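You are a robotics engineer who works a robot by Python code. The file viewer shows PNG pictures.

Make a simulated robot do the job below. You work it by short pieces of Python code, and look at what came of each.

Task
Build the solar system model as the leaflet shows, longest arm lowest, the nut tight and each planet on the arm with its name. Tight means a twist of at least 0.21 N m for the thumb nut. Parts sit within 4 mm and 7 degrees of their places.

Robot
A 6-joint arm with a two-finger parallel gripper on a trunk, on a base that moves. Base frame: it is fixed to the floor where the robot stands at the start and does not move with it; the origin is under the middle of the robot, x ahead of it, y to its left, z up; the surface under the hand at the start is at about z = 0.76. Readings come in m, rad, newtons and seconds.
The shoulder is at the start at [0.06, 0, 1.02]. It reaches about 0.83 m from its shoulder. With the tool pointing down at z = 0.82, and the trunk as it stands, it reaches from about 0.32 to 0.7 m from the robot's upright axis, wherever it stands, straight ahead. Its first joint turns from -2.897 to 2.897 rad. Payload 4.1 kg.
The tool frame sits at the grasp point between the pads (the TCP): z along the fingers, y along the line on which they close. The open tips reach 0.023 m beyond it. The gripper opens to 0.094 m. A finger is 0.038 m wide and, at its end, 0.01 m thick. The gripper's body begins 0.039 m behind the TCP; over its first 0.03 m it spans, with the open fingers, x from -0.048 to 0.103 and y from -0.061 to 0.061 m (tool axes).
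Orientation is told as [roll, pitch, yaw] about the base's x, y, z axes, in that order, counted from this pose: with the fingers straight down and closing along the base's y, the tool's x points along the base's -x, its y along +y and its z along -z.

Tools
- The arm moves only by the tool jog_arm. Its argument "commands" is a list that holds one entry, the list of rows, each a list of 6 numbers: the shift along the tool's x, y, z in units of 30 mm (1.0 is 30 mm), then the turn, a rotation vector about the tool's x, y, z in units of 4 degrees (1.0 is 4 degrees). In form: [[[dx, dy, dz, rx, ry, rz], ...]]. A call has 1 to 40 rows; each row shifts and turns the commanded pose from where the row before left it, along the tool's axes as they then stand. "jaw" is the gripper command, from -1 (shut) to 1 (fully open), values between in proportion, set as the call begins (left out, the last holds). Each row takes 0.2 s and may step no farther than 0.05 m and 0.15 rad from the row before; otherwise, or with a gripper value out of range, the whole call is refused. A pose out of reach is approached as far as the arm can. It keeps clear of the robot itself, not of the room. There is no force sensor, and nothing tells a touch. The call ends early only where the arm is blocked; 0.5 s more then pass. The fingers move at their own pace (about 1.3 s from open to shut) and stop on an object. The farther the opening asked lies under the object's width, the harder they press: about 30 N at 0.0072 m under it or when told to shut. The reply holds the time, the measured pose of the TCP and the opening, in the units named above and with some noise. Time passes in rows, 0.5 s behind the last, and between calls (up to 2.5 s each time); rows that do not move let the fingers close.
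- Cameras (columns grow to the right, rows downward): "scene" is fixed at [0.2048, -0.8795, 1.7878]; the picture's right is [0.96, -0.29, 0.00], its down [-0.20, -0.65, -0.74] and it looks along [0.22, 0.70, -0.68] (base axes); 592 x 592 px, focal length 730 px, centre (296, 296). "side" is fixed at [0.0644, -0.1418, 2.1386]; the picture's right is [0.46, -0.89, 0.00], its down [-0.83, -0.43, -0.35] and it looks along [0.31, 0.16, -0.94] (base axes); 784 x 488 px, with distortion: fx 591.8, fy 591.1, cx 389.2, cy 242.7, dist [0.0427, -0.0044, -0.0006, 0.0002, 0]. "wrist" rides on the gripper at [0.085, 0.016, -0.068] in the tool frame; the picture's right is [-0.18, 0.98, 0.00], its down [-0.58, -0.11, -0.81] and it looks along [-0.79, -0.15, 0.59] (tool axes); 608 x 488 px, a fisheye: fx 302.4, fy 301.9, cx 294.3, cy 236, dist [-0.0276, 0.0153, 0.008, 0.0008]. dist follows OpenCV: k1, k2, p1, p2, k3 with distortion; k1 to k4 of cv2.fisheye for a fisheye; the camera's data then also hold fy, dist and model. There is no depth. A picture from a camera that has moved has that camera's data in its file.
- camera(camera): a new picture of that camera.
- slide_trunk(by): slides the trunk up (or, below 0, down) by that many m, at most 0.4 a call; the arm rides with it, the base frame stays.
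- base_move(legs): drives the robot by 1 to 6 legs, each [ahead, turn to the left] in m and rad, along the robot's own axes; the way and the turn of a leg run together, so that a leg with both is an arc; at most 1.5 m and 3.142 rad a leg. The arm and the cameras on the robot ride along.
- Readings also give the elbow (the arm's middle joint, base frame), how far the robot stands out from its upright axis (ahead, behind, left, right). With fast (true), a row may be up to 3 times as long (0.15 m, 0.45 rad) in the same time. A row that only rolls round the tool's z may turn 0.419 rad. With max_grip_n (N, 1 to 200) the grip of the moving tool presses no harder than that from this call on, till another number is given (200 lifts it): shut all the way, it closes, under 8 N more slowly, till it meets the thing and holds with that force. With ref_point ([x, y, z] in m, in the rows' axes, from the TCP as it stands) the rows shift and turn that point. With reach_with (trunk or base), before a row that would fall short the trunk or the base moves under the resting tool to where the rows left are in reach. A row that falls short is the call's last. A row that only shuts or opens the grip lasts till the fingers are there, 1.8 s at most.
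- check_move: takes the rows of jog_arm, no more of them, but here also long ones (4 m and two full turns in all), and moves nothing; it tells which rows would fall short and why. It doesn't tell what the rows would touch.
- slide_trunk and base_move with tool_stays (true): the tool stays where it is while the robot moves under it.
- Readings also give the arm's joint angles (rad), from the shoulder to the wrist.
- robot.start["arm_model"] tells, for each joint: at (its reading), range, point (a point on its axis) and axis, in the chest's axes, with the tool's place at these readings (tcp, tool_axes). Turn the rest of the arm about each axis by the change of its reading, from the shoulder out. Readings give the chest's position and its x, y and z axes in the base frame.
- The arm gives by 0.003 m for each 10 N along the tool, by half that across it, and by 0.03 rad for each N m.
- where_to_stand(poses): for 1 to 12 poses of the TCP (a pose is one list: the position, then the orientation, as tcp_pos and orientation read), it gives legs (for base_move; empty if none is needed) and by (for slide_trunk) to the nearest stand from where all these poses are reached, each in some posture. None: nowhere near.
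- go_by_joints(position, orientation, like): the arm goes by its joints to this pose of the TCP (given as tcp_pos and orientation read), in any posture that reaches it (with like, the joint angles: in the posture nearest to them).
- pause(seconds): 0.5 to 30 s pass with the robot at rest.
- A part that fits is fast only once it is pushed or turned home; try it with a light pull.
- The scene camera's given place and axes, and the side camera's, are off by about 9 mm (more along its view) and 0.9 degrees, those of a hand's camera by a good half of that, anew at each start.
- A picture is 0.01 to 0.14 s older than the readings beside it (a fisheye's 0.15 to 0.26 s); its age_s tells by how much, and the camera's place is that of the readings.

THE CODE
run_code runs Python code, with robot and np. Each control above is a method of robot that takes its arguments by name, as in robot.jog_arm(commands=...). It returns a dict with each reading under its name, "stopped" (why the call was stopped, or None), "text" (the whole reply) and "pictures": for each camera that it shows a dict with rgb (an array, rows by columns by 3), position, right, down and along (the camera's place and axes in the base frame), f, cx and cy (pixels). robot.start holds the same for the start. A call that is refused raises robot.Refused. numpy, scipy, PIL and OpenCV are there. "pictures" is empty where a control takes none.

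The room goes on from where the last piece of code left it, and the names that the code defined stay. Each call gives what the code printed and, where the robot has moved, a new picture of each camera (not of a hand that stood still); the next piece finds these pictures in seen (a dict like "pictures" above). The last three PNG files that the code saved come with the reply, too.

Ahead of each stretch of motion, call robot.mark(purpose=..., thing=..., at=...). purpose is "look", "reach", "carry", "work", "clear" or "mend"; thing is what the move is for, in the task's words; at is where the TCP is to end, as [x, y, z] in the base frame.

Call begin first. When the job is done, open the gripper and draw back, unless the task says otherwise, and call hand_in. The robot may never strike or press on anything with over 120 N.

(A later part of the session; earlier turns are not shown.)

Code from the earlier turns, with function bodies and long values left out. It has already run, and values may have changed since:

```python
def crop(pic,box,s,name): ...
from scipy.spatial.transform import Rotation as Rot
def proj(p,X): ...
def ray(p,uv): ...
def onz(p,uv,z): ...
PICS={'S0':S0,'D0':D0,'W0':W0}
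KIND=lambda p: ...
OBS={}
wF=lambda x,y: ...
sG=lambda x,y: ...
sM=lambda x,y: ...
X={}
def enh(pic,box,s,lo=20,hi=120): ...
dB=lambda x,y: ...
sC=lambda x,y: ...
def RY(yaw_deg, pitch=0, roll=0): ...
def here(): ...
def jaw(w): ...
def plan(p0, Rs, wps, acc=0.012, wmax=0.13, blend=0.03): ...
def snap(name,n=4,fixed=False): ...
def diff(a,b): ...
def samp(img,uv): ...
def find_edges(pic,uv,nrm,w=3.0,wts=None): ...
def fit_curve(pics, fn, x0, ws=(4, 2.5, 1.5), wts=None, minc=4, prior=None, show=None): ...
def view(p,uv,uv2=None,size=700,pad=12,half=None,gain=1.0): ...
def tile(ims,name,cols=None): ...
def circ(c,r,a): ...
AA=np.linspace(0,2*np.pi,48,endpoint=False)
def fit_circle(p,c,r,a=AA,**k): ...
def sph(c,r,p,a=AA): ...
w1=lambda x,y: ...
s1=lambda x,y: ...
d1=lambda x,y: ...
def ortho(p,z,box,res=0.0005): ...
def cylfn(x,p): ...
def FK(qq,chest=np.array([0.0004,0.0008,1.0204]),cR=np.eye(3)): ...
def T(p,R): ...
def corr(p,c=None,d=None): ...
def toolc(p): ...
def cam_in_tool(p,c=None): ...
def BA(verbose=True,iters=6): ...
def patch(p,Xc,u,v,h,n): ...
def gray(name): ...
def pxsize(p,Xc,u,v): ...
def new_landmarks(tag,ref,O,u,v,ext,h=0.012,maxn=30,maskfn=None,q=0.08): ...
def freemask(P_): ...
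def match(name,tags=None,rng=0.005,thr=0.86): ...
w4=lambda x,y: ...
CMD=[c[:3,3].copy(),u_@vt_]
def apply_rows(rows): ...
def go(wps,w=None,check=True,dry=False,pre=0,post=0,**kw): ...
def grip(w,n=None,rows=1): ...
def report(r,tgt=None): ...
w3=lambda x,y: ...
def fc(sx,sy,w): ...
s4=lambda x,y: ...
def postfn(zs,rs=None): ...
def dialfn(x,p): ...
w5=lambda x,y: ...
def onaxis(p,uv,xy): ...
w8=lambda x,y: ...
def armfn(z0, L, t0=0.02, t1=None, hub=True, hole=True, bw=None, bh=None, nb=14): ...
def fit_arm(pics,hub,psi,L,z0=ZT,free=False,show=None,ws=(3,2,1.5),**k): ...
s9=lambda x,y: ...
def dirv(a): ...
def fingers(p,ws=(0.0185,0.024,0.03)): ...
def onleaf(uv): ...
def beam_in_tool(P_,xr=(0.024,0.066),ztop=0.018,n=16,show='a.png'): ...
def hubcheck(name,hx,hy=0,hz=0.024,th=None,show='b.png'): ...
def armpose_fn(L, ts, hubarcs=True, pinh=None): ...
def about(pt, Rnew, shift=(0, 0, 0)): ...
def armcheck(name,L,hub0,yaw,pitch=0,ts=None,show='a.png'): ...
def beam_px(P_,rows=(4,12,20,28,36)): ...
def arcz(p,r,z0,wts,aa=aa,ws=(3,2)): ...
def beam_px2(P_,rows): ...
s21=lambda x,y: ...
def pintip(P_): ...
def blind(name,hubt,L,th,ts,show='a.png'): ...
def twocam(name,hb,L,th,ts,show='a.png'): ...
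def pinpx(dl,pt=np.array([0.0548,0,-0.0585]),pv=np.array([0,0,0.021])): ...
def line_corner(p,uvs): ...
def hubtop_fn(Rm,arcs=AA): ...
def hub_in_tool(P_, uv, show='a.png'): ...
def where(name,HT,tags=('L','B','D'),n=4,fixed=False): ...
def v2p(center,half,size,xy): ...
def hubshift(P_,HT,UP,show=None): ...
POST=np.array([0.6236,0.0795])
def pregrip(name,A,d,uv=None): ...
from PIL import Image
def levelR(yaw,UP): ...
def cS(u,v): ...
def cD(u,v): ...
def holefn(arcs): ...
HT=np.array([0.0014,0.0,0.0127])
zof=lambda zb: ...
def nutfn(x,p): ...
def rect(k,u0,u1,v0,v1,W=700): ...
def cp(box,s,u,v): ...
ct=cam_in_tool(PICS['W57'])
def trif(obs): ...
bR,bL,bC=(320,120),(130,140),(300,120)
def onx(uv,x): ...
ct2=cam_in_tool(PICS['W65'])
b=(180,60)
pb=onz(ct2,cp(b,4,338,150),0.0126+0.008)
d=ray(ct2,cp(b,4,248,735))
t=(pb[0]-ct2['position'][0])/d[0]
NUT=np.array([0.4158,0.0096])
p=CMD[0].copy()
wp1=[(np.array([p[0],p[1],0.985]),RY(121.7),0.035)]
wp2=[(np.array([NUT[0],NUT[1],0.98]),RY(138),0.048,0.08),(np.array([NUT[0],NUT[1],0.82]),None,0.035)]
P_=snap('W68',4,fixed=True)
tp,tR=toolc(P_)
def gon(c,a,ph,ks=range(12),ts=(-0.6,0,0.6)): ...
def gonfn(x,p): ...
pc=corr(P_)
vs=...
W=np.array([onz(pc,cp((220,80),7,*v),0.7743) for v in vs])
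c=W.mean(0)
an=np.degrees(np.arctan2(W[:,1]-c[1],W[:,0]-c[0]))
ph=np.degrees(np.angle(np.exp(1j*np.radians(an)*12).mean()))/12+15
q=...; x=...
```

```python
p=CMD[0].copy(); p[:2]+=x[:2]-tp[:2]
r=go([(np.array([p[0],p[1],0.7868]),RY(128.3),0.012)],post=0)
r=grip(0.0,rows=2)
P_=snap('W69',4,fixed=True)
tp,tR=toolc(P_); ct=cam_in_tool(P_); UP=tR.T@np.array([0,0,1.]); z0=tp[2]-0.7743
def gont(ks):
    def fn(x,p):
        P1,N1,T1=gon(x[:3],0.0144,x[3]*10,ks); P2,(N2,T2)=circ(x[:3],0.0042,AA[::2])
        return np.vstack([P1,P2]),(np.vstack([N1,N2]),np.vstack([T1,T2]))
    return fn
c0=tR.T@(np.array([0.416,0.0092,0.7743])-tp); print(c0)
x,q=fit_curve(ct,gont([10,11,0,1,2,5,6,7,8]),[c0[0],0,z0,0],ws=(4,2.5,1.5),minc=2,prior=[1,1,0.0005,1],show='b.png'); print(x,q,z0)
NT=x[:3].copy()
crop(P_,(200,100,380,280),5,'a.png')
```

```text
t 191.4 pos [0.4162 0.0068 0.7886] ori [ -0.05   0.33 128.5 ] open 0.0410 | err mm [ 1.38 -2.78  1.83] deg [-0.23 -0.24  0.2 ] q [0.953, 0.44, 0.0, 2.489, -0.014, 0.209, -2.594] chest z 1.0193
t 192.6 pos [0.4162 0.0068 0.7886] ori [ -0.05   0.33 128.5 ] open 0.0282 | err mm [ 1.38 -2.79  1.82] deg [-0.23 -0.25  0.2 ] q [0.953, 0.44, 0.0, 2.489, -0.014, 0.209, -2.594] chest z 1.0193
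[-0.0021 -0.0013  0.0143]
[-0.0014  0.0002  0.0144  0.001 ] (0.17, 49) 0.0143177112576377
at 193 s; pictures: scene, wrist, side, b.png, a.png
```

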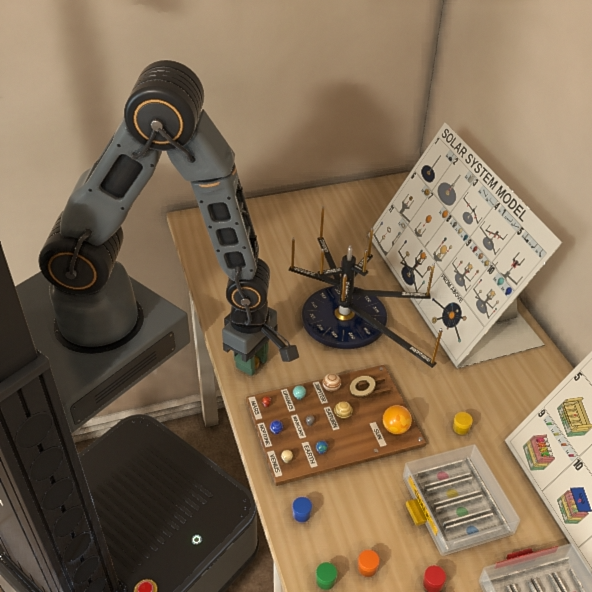

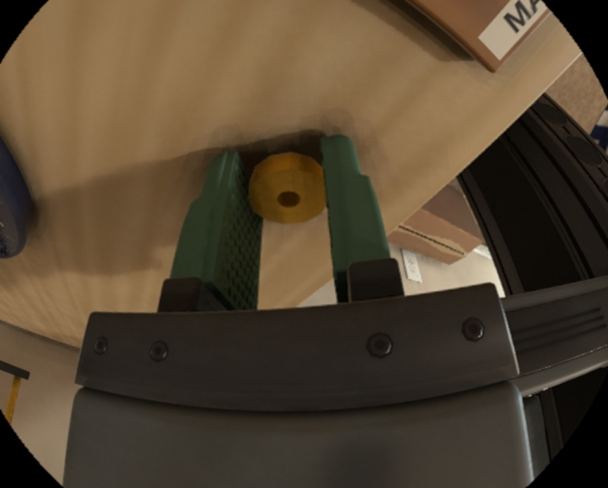

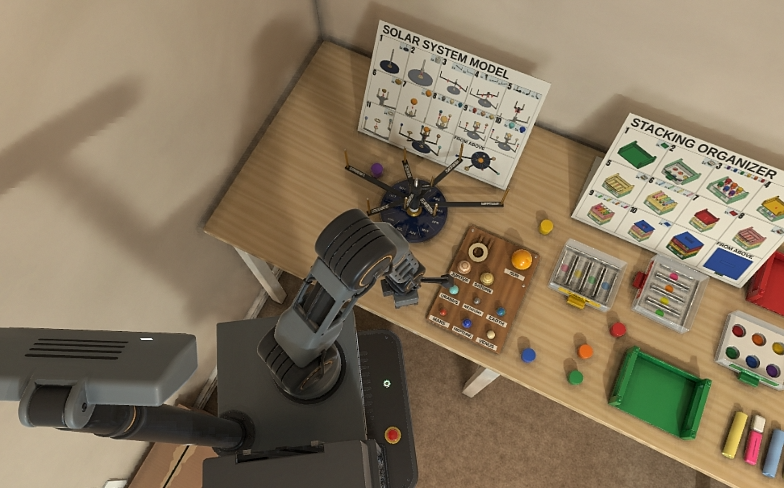

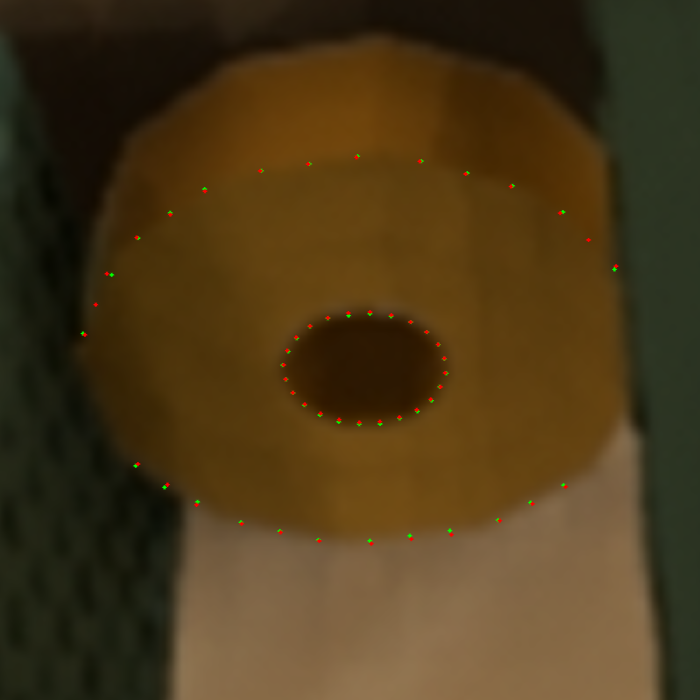

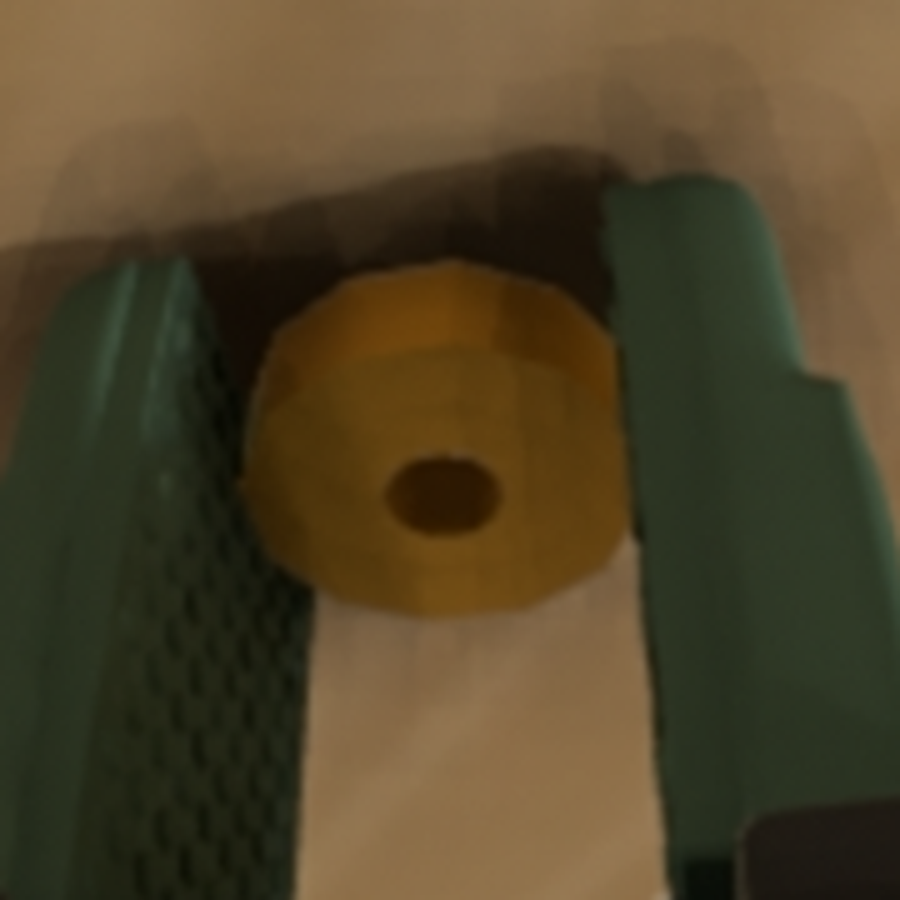

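```python
NH=0.0146; NT[1]=0.0001
Rp=levelR(165,UP); o=Rp@NT; g=POST-o[:2]; zof=lambda zb: zb+NH-o[2]
robot.mark(purpose='carry',thing="thumb nut",at=[float(g[0]),float(g[1]),float(zof(0.938))])
p=CMD[0].copy()
wps=[(np.array([p[0]+0.01,p[1],1.0]),RY(140),0.04,0.08),(np.array([g[0],g[1],zof(0.968)]),Rp,0.04,0.010),(np.array([g[0],g[1],zof(0.953)-0.002]),Rp,0.01)]
r=go(wps,post=2)
P_,h=where('W70',NT,fixed=True)
NF=gont([10,11,0,1,2,5,6,7,8])
x,q=fit_curve(cam_in_tool(P_),NF,[*NT,0.001],ws=(2.5,1.5),minc=2,prior=[0.003,0.003,0.0005,1]); print(x,q)
crop(P_,(180,40,400,300),4,'a.png')
```

```text
t 196.1 pos [0.6249 0.0796 0.9828] ori [  0.22   0.91 164.98] open 0.0282 | err mm [0.08 0.4  2.82] deg [-0.41 -0.49 -0.03] q [0.641, 0.387, 0.0, 1.703, -0.009, 1.037, -2.925] chest z 1.0193
9 tool [0.6247 0.0799 0.9831] [  0.18   0.84 164.92] pt [0.6236 0.08   0.9687] off post mm [-0.01  0.55]
[-0.0016  0.0002  0.0146  0.0036] (0.15, 48)
at 196 s; pictures: scene, wrist, side, a.png
```

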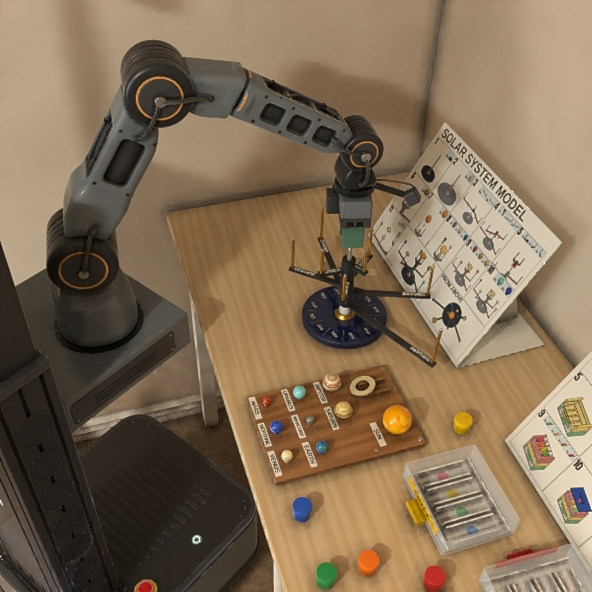

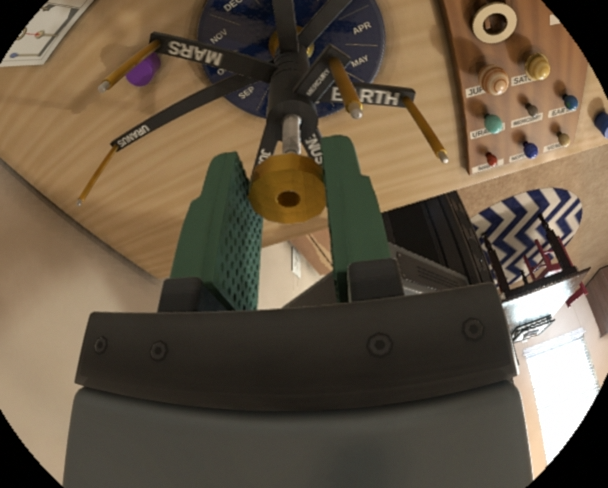

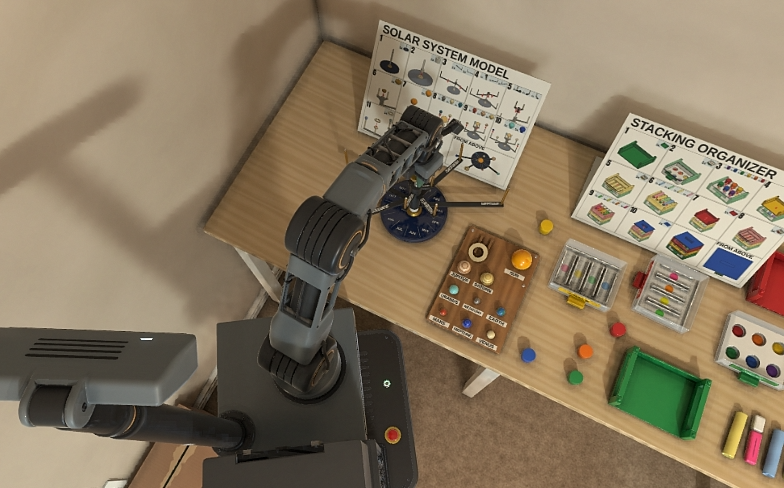

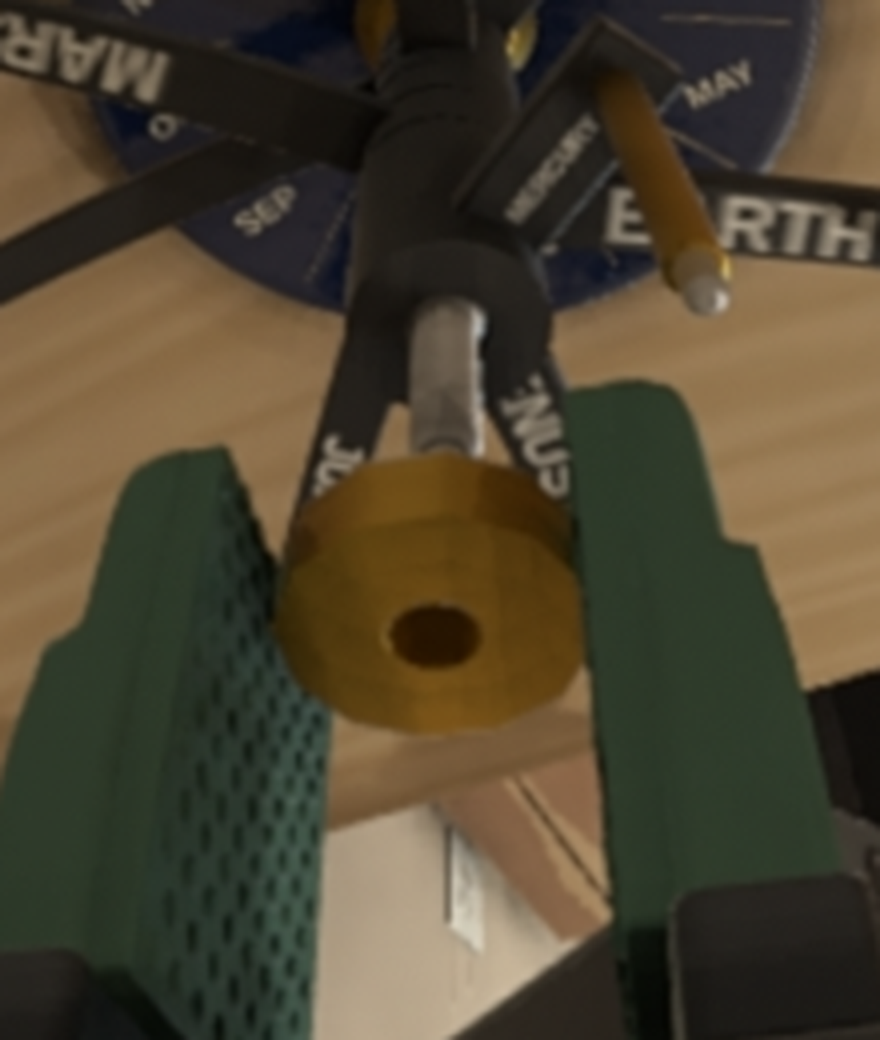

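```python
TC=Rot.from_rotvec(np.radians([0.2,0.3,0])).as_matrix()
Rp=TC@RY(165); o_new=Rp@NT
g=g+(o-o_new)[:2]-(h[:2]-POST)*0.6; o=o_new
dz=h[2]-NH-0.953+0.002-0.0005
r=go([(np.array([g[0],g[1],zof(0.948)-dz]),Rp,0.004,0.002),(np.array([g[0],g[1],zof(0.936)-dz]),Rp,0.004)],post=2)
P_,h=where('W71',NT,fixed=True)
x,q=fit_curve(cam_in_tool(P_),NF,[*NT,0.001],ws=(2.5,1.5),minc=2,prior=[0.003,0.003,0.0005,1]); print(x,q,'nut bottom',h[2]-NH)
crop(P_,(180,40,400,300),4,'a.png')
```

```text
t 197.6 pos [0.6241 0.0797 0.9638] ori [  0.34  -0.13 164.9 ] open 0.0271 | err mm [-0.98  0.79  1.47] deg [-0.49 -0.09 -0.1 ] q [0.644, 0.421, 0.0, 1.712, -0.003, 1.012, -2.93] chest z 1.0193
8 tool [0.6243 0.0798 0.9639] [  0.28  -0.11 164.9 ] pt [0.6229 0.08   0.9495] off post mm [-0.7   0.54]
[-0.001   0.0001  0.0147  0.0153] (0.12, 49) nut bottom 0.9349431101909703
at 198 s; pictures: scene, wrist, side, a.png
```

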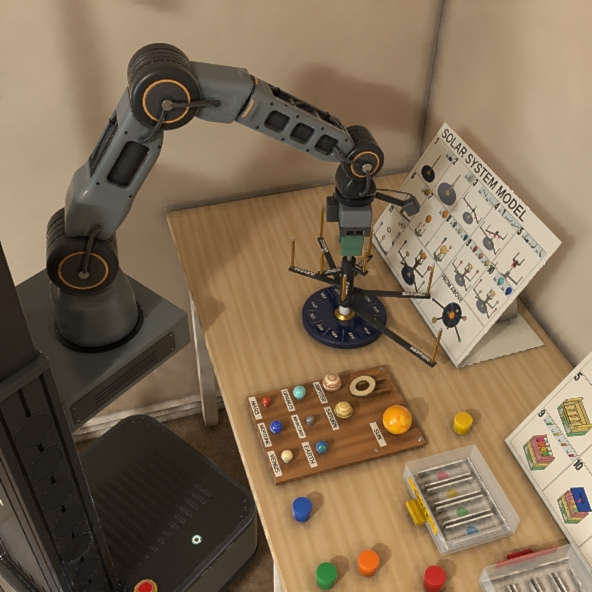

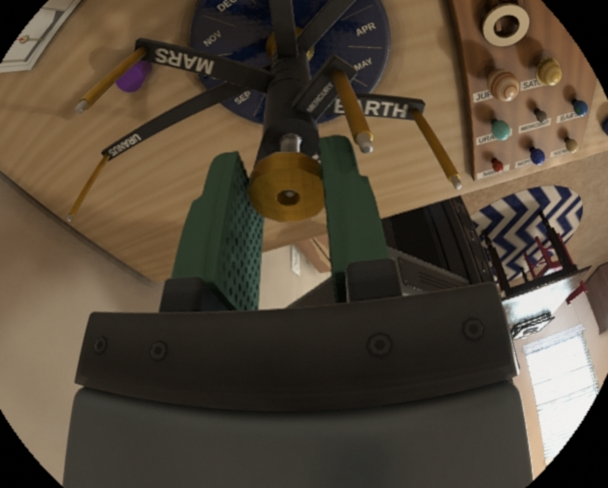

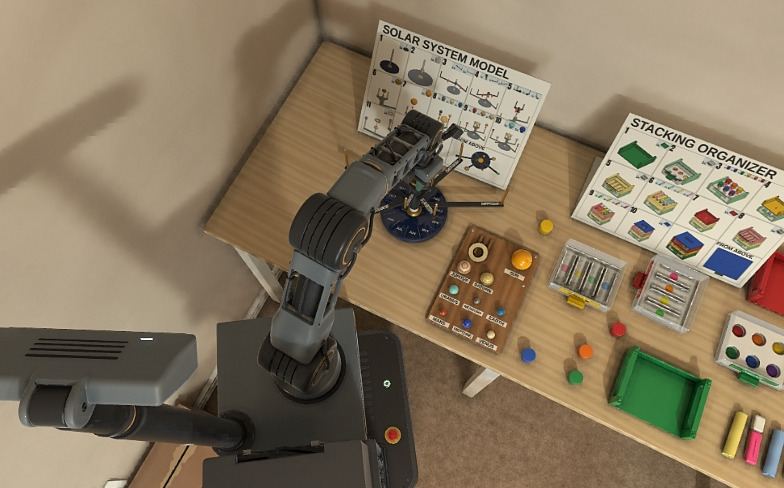

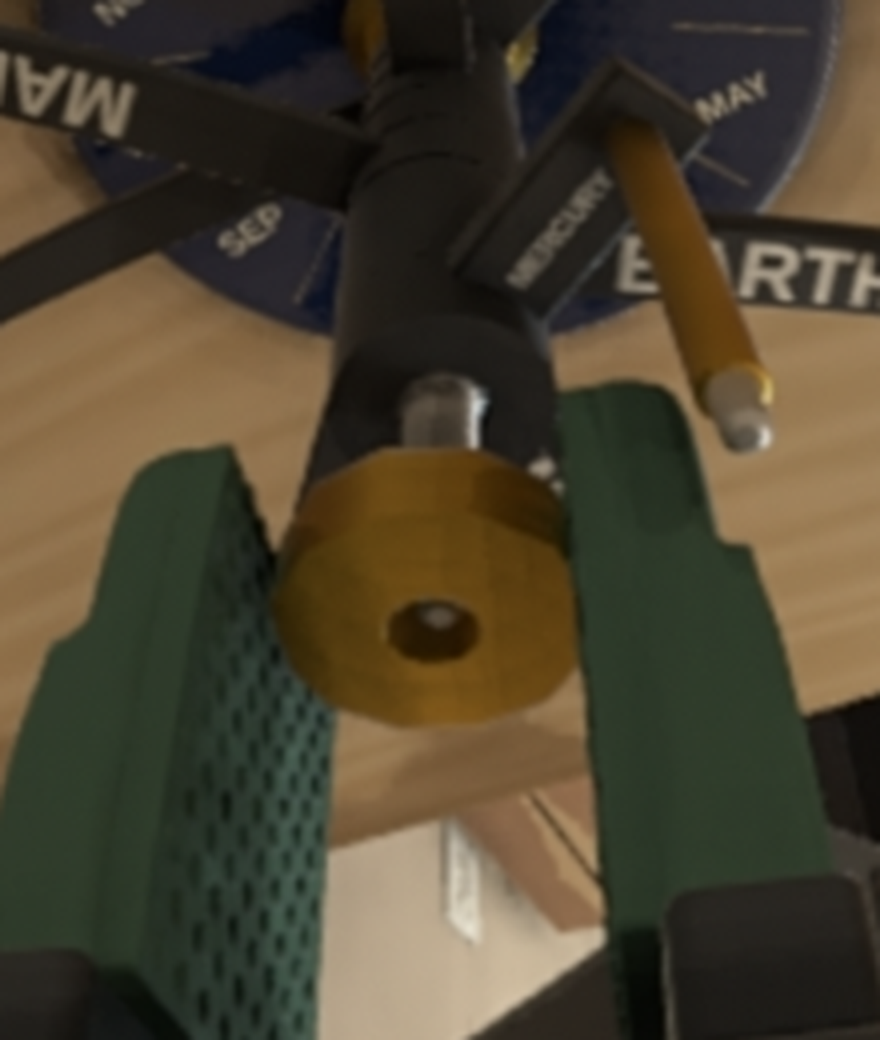

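```python
NT=np.array([-0.001,0.0001,0.0147]); o=Rp@NT
h=toolc(P_)[0]+toolc(P_)[1]@NT; print(h[:2]-POST)
g=g-(h[:2]-POST)*0.6
dz=h[2]-NH-0.936+dz
r=go([(np.array([g[0],g[1],zof(0.927)-dz]),Rp,0.003)],post=2)
P_,h=where('W72',NT,fixed=True)
x,q=fit_curve(cam_in_tool(P_),NF,[*NT,0.015],ws=(2.5,1.5),minc=2,prior=[0.003,0.003,0.0005,1]); print(x,q,'nut bottom',h[2]-NH)
crop(P_,(180,40,400,300),4,'a.png')
```

```text
[-0.0003  0.0004]
t 198.7 pos [0.6235 0.0787 0.9568] ori [  0.18  -0.26 164.9 ] open 0.0271 | err mm [-1.7   0.07  1.78] deg [-0.31  0.   -0.1 ] q [0.646, 0.431, 0.0, 1.721, -0.003, 0.995, -2.934] chest z 1.0193
7 tool [0.6241 0.0787 0.957 ] [  0.23  -0.18 164.94] pt [0.6231 0.0788 0.9423] off post mm [-0.51 -0.73]
[-0.0017 -0.0001  0.0155  0.0183] (0.24, 42) nut bottom 0.9276853263276783
at 199 s; pictures: scene, wrist, side, a.png
```

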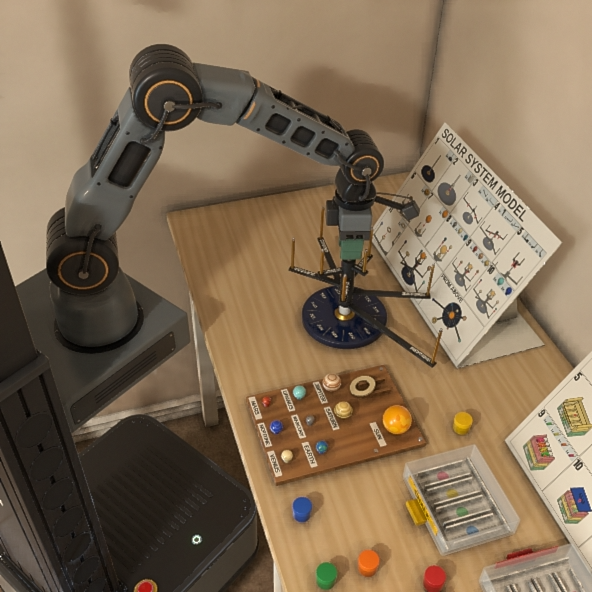

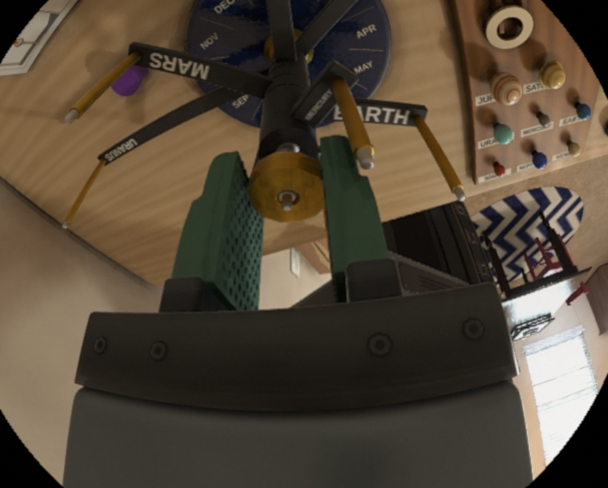

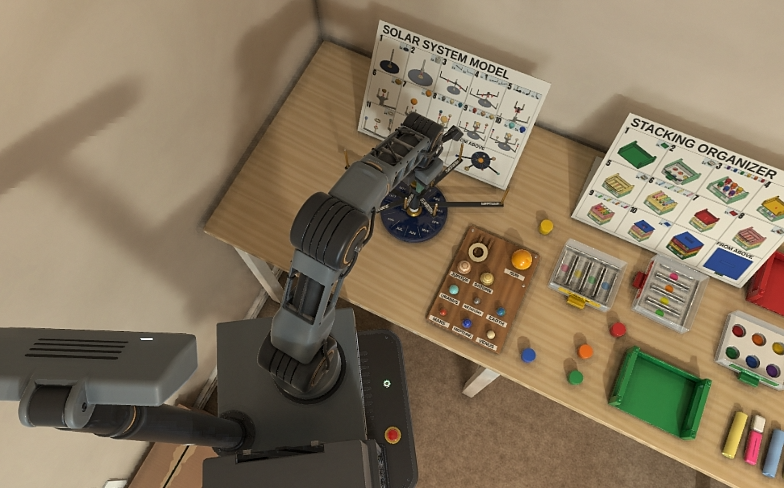

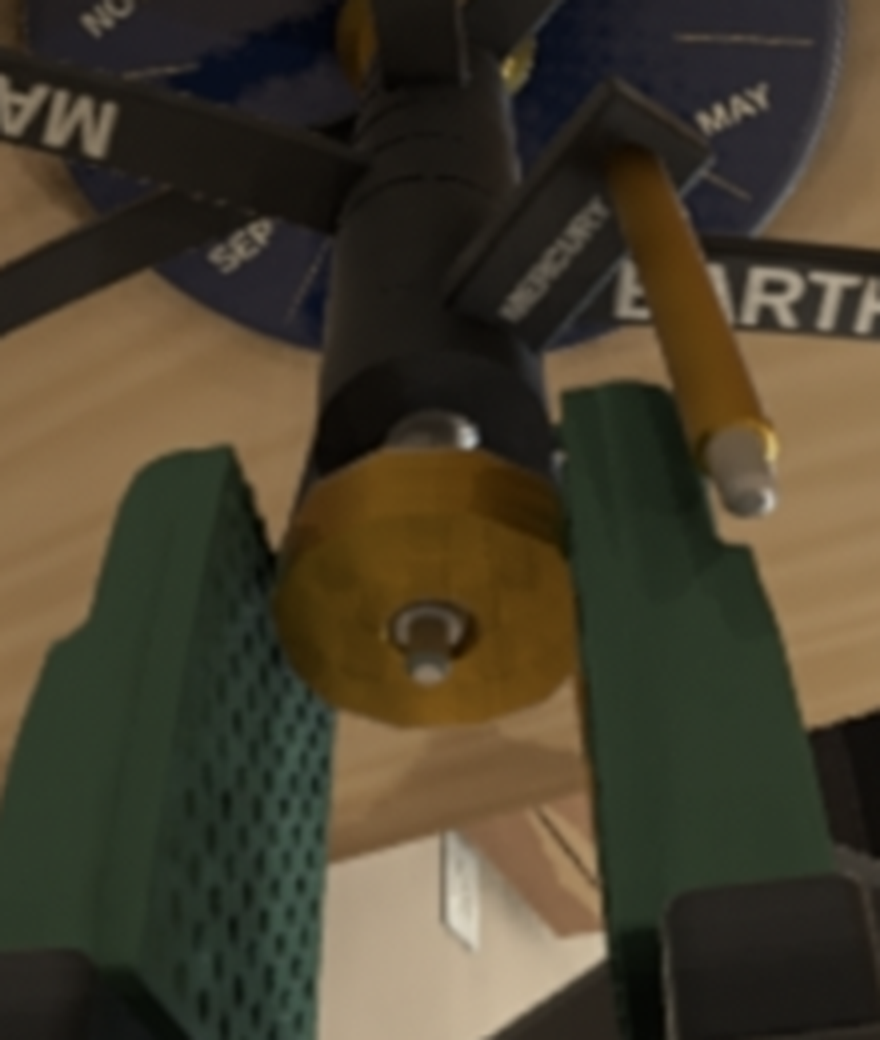

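```python
g=g-(h[:2]-POST)*0.6
r=go([(np.array([g[0],g[1],zof(0.917)-dz]),Rp,0.003)],post=2)
P_,h=where('W73',NT,fixed=True)
x,q=fit_curve(cam_in_tool(P_),NF,[*NT,0.015],ws=(2.5,1.5),minc=2,prior=[0.003,0.003,0.0005,1]); print(x,q,'nut bottom',h[2]-NH)
crop(P_,(180,40,400,300),4,'a.png')
```

```text
t 200.0 pos [0.6244 0.0781 0.9472] ori [  0.15  -0.16 164.83] open 0.0272 | err mm [-1.13 -0.98  2.12] deg [-0.3  -0.11 -0.17] q [0.646, 0.447, 0.0, 1.73, 0.0, 0.97, -2.936] chest z 1.0193
8 tool [0.6246 0.0785 0.9477] [  0.19  -0.17 164.91] pt [0.6236 0.0786 0.933 ] off post mm [-0.03 -0.9 ]
[-0.0017 -0.0001  0.0155  0.0192] (0.23, 44) nut bottom 0.9184250698888663
at 200 s; pictures: scene, wrist, side, a.png
```

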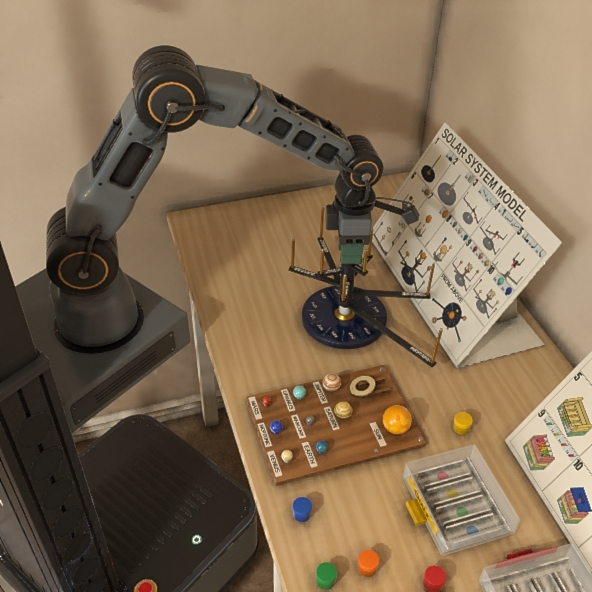

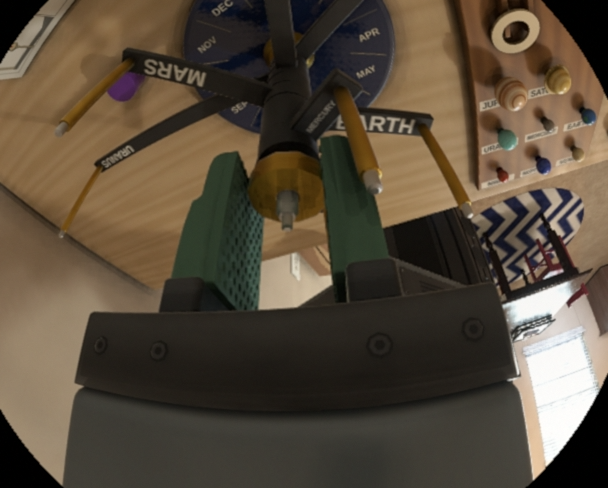

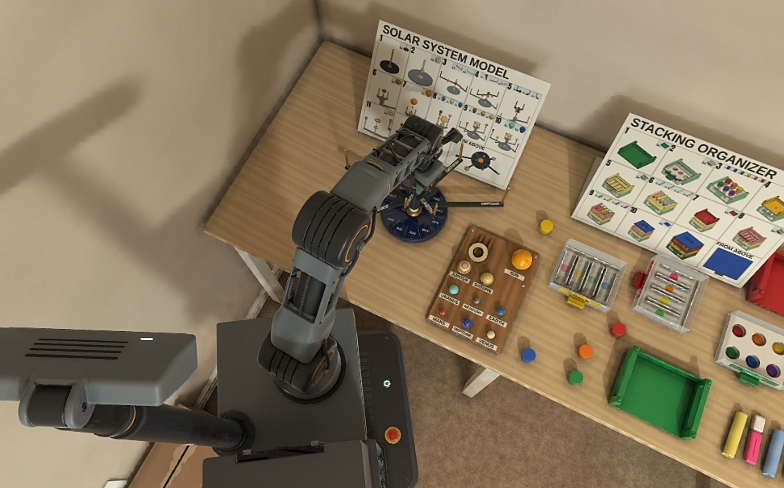

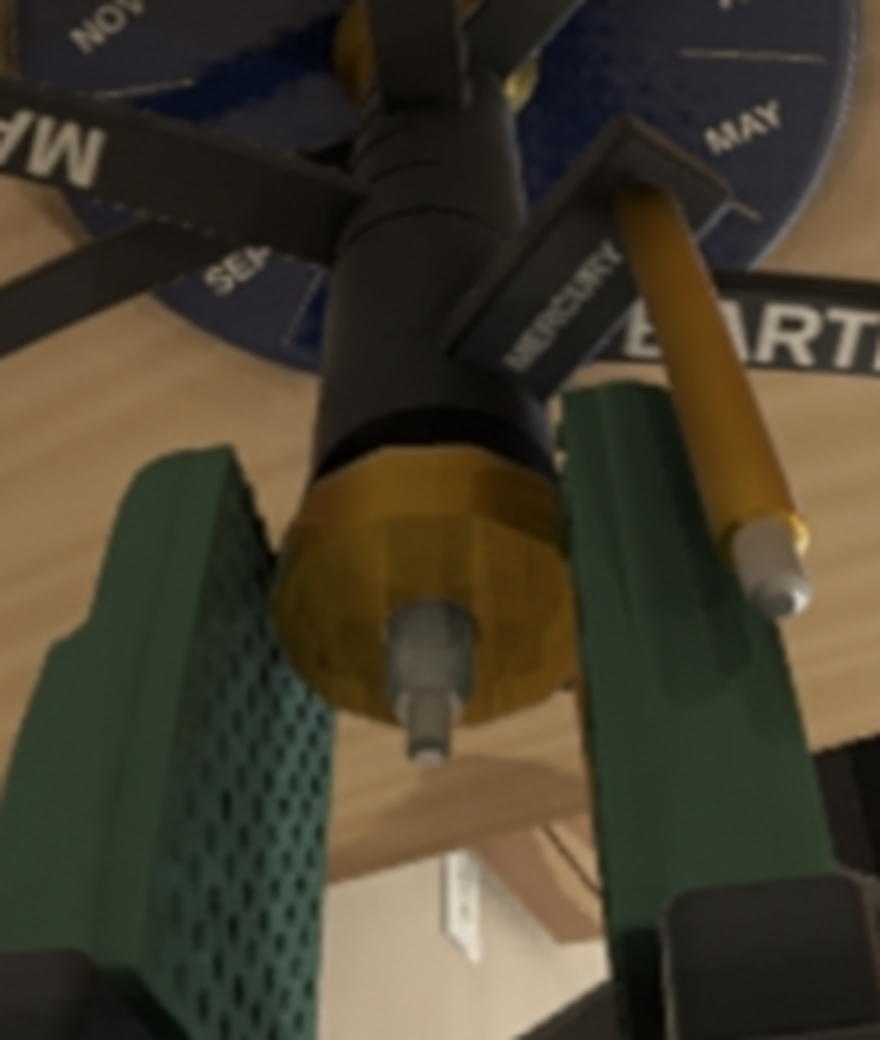

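```python
g=g-(h[:2]-POST)*0.6
robot.mark(purpose='work',thing="thumb nut",at=[float(g[0]),float(g[1]),float(zof(0.914))])
r=go([(np.array([g[0],g[1],zof(0.9135)-dz]),Rp,0.003)],post=2)
P_,h=where('W74',NT,fixed=True)
x,q=fit_curve(cam_in_tool(P_),NF,[*NT,0.015],ws=(2.5,1.5),minc=2,prior=[0.003,0.003,0.0005,1]); print(x,q,'nut bottom',h[2]-NH)
crop(P_,(180,40,400,300),4,'a.png')
```

```text
t 200.9 pos [0.6244 0.0781 0.9472] ori [  0.16  -0.08 164.81] open 0.0271 | err mm [-1.15 -1.52  5.61] deg [-0.33 -0.18 -0.19] q [0.644, 0.449, 0.0, 1.728, -0.002, 0.969, -2.934] chest z 1.0194
8 tool [0.6245 0.0787 0.9472] [  0.07  -0.09 164.88] pt [0.6235 0.0788 0.9325] off post mm [-0.08 -0.67]
[-0.0007  0.0001  0.0149  0.0161] (0.2, 40) nut bottom 0.9179046454970844
at 201 s; pictures: scene, wrist, side, a.png
```

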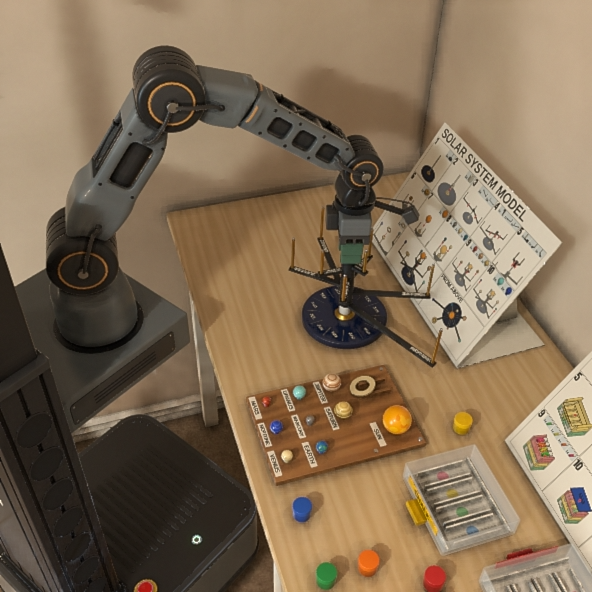

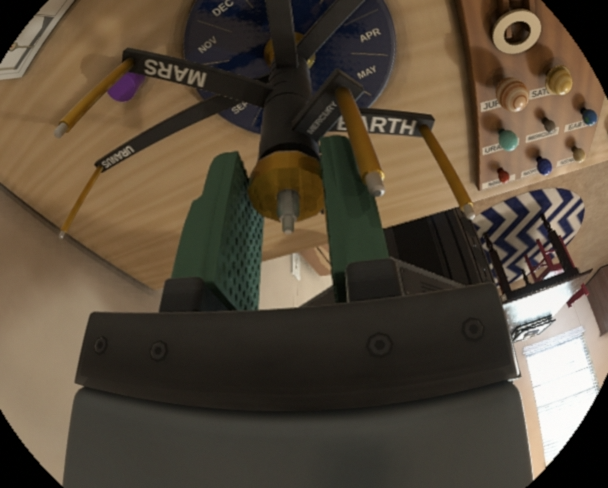

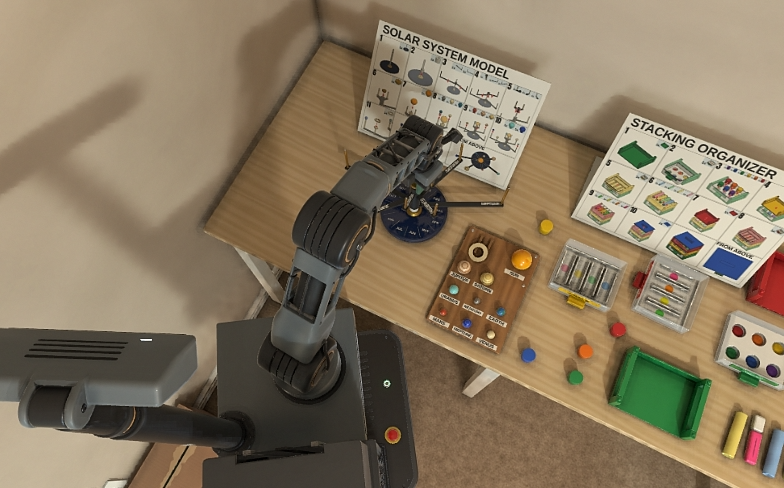

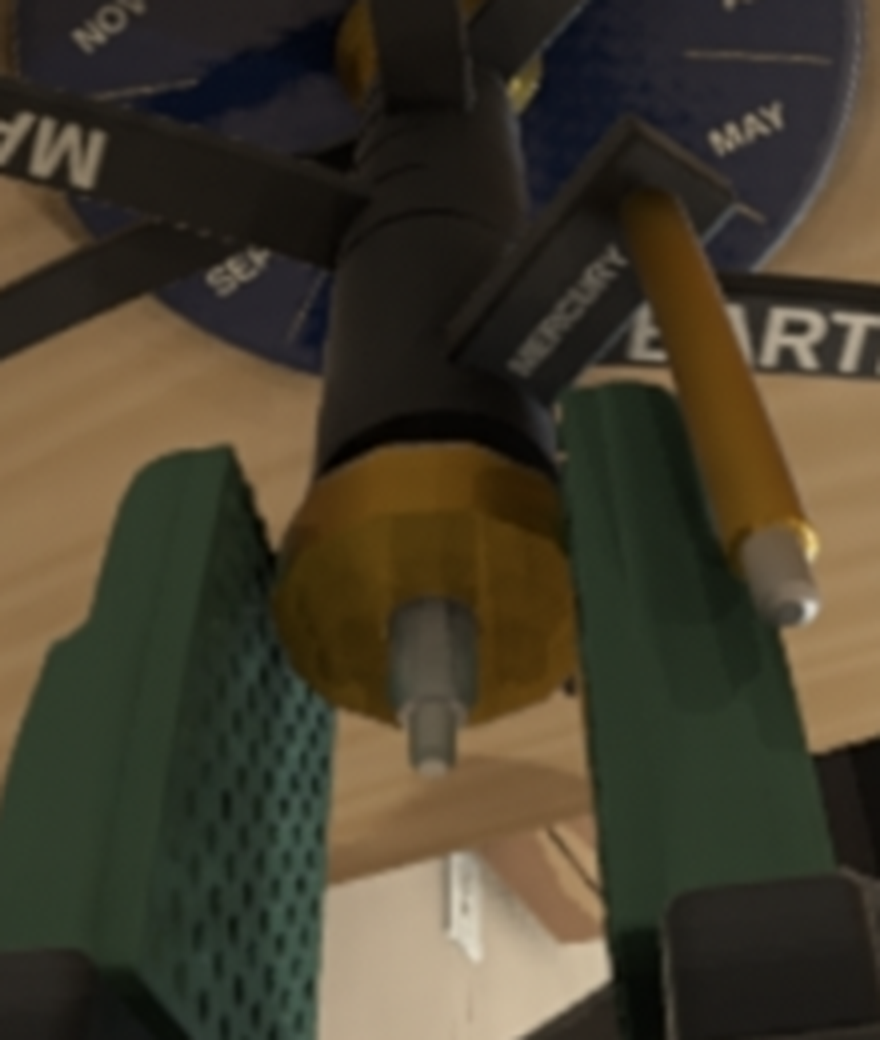

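```python
def rollrows(deg,rate=0.3,acc=0.12):
    a=np.radians(abs(deg)); n=1
    while True:
        v=np.array([min(rate,acc*(i+0.5),acc*(n-i-0.5)) for i in range(n)])
        if v.sum()>=a: break
        n+=1
    v*=a/v.sum()*np.sign(deg)
    return [[0.,0.,0.,0.,0.,float(x/np.radians(4))] for x in v]
def roll(deg,ref,w=None,rate=0.3,acc=0.12,pre=0,post=0,**kw):
    # deg>0: clockwise seen from above (about the tool's z), round the point ref (tool axes)
    rows=[[0.]*6]*pre+rollrows(deg,rate,acc)+[[0.]*6]*post
    if w is not None: kw['jaw']=jaw(w)
    ref=np.array([ref[0],ref[1],0.]); c=CMD[0]+CMD[1]@ref
    r=robot.jog_arm(commands=[rows],ref_point=[float(v) for v in ref],**kw)
    CMD[1]=CMD[1]@Rot.from_rotvec([0,0,np.radians(deg)]).as_matrix(); CMD[0]=c-CMD[1]@ref
    report(r,CMD)
    if r['stopped']: print(r['text']); raise RuntimeError('stopped')
    return r
NT=np.array([-0.0008,0.0,0.0148])
r=roll(88,NT,rate=0.2,acc=0.1,post=1)
P_,h=where('W75',NT,fixed=True)
x,q=fit_curve(cam_in_tool(P_),NF,[*NT,0.015],ws=(2.5,1.5),minc=2,prior=[0.003,0.003,0.0005,1]); print(x,q,'nut bottom',h[2]-NH)
crop(P_,(180,40,400,300),4,'a.png')
```

```text
t 203.2 pos [0.623  0.0794 0.9471] ori [-0.09  0.17 77.33] open 0.0271 | err mm [-1.59  0.4   5.51] deg [-0.38 -0.35  0.33] q [0.646, 0.443, 0.0, 1.737, 0.0, 0.96, -1.407] chest z 1.0193
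8 tool [0.6226 0.081  0.9472] [-0.1   0.16 78.02] pt [0.6227 0.0818 0.9324] off post mm [-0.87  2.26]
[-0.0002  0.0003  0.0143  0.015 ] (0.22, 36) nut bottom 0.9178335417107397
at 203 s; pictures: scene, wrist, side, a.png
```

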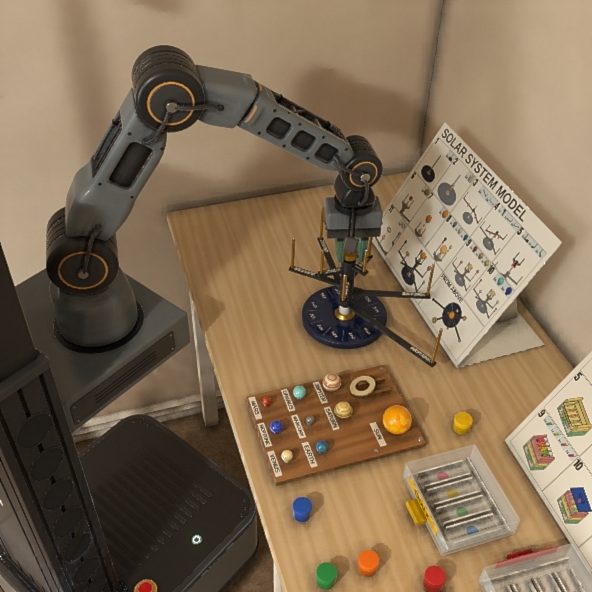

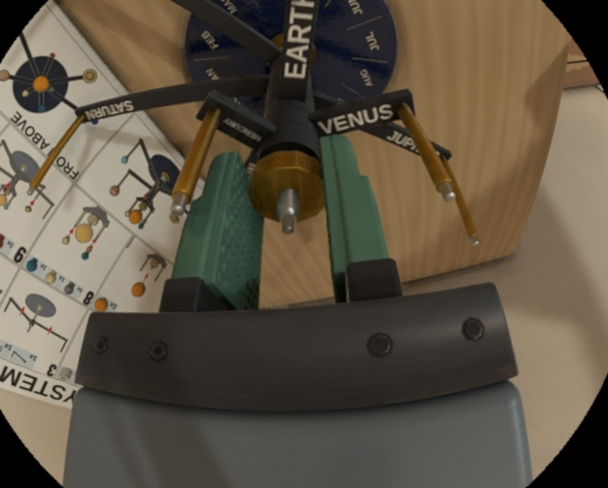

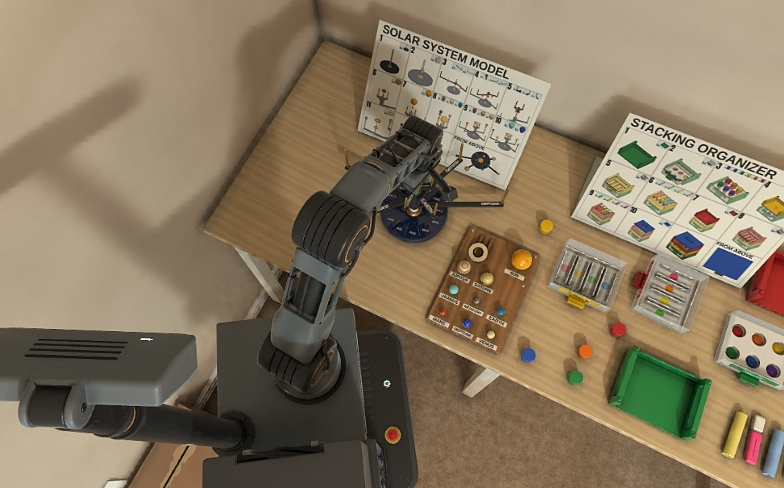

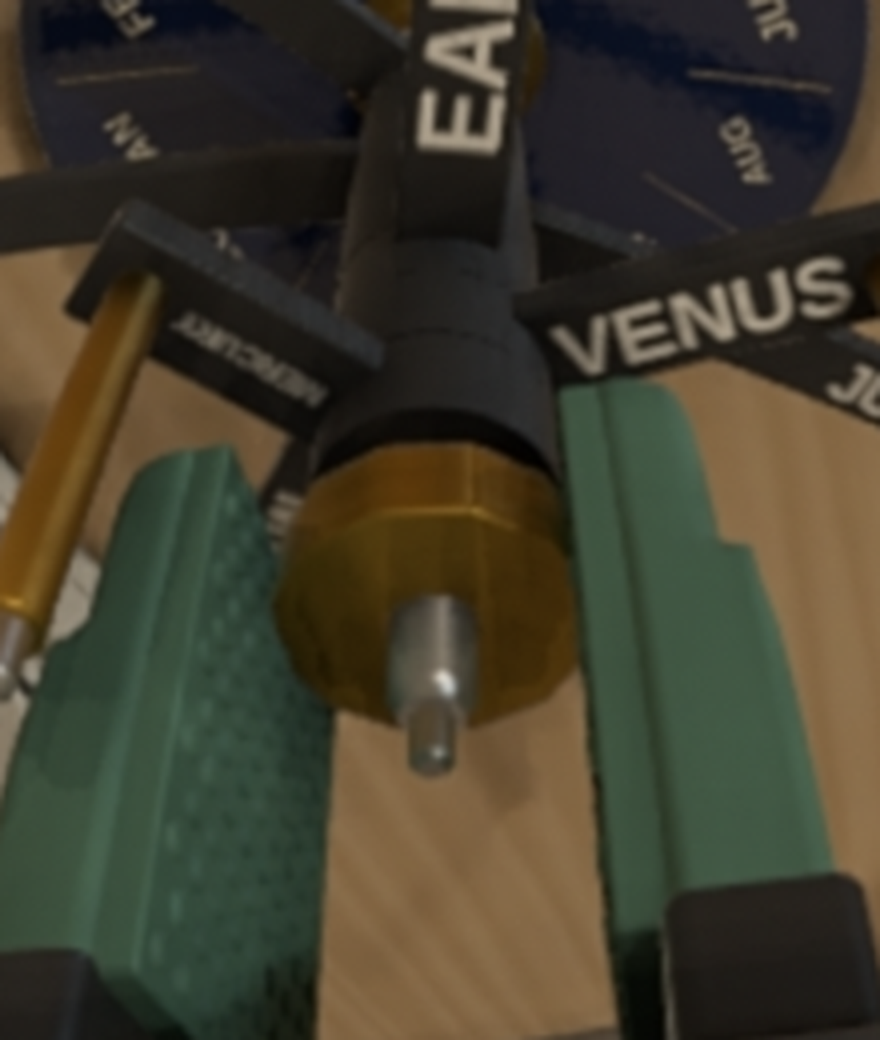

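```python
pc=corr(PICS['W75'])
for k in OBS:
    if 'W75' in OBS[k]: print(k,OBS[k]['W75'][0],np.round(proj(pc,X[k])-OBS[k]['W75'][0],2))
def diffim(a,b,box,s,f):
    A=PICS[a]['rgb'].astype(float); B=PICS[b]['rgb'].astype(float); B*=A.mean()/B.mean()
    d=np.clip(128+2.5*(B-A),0,255).astype(np.uint8)[box[1]:box[3],box[0]:box[2]]
    Image.fromarray(d).resize((d.shape[1]*s,d.shape[0]*s),Image.BICUBIC).save(f)
diffim('S74','S75',(280,200,450,380),5,'a.png'); diffim('S68','S74',(280,200,450,380),5,'b.png')
```

```text
_LW4_2 [152.9515 187.5875] [0.63 0.08]
_LW4_4 [150.9571 155.7715] [-0.   -0.31]
_LW4_7 [128.2739 177.2637] [0.36 0.02]
_LW4_8 [141.5515 207.4769] [ 0.83 -0.05]
_LW4_22 [ 74.0322 176.7665] [0.11 0.44]
_LW0_0 [ 63.757  100.2719] [-0.44  1.11]
_LW0_11 [89.4287 75.7107] [-1.   1.1]
_DW4_0 [209.5129  71.4807] [-1.3  -1.15]
at 203 s; pictures: a.png, b.png
```

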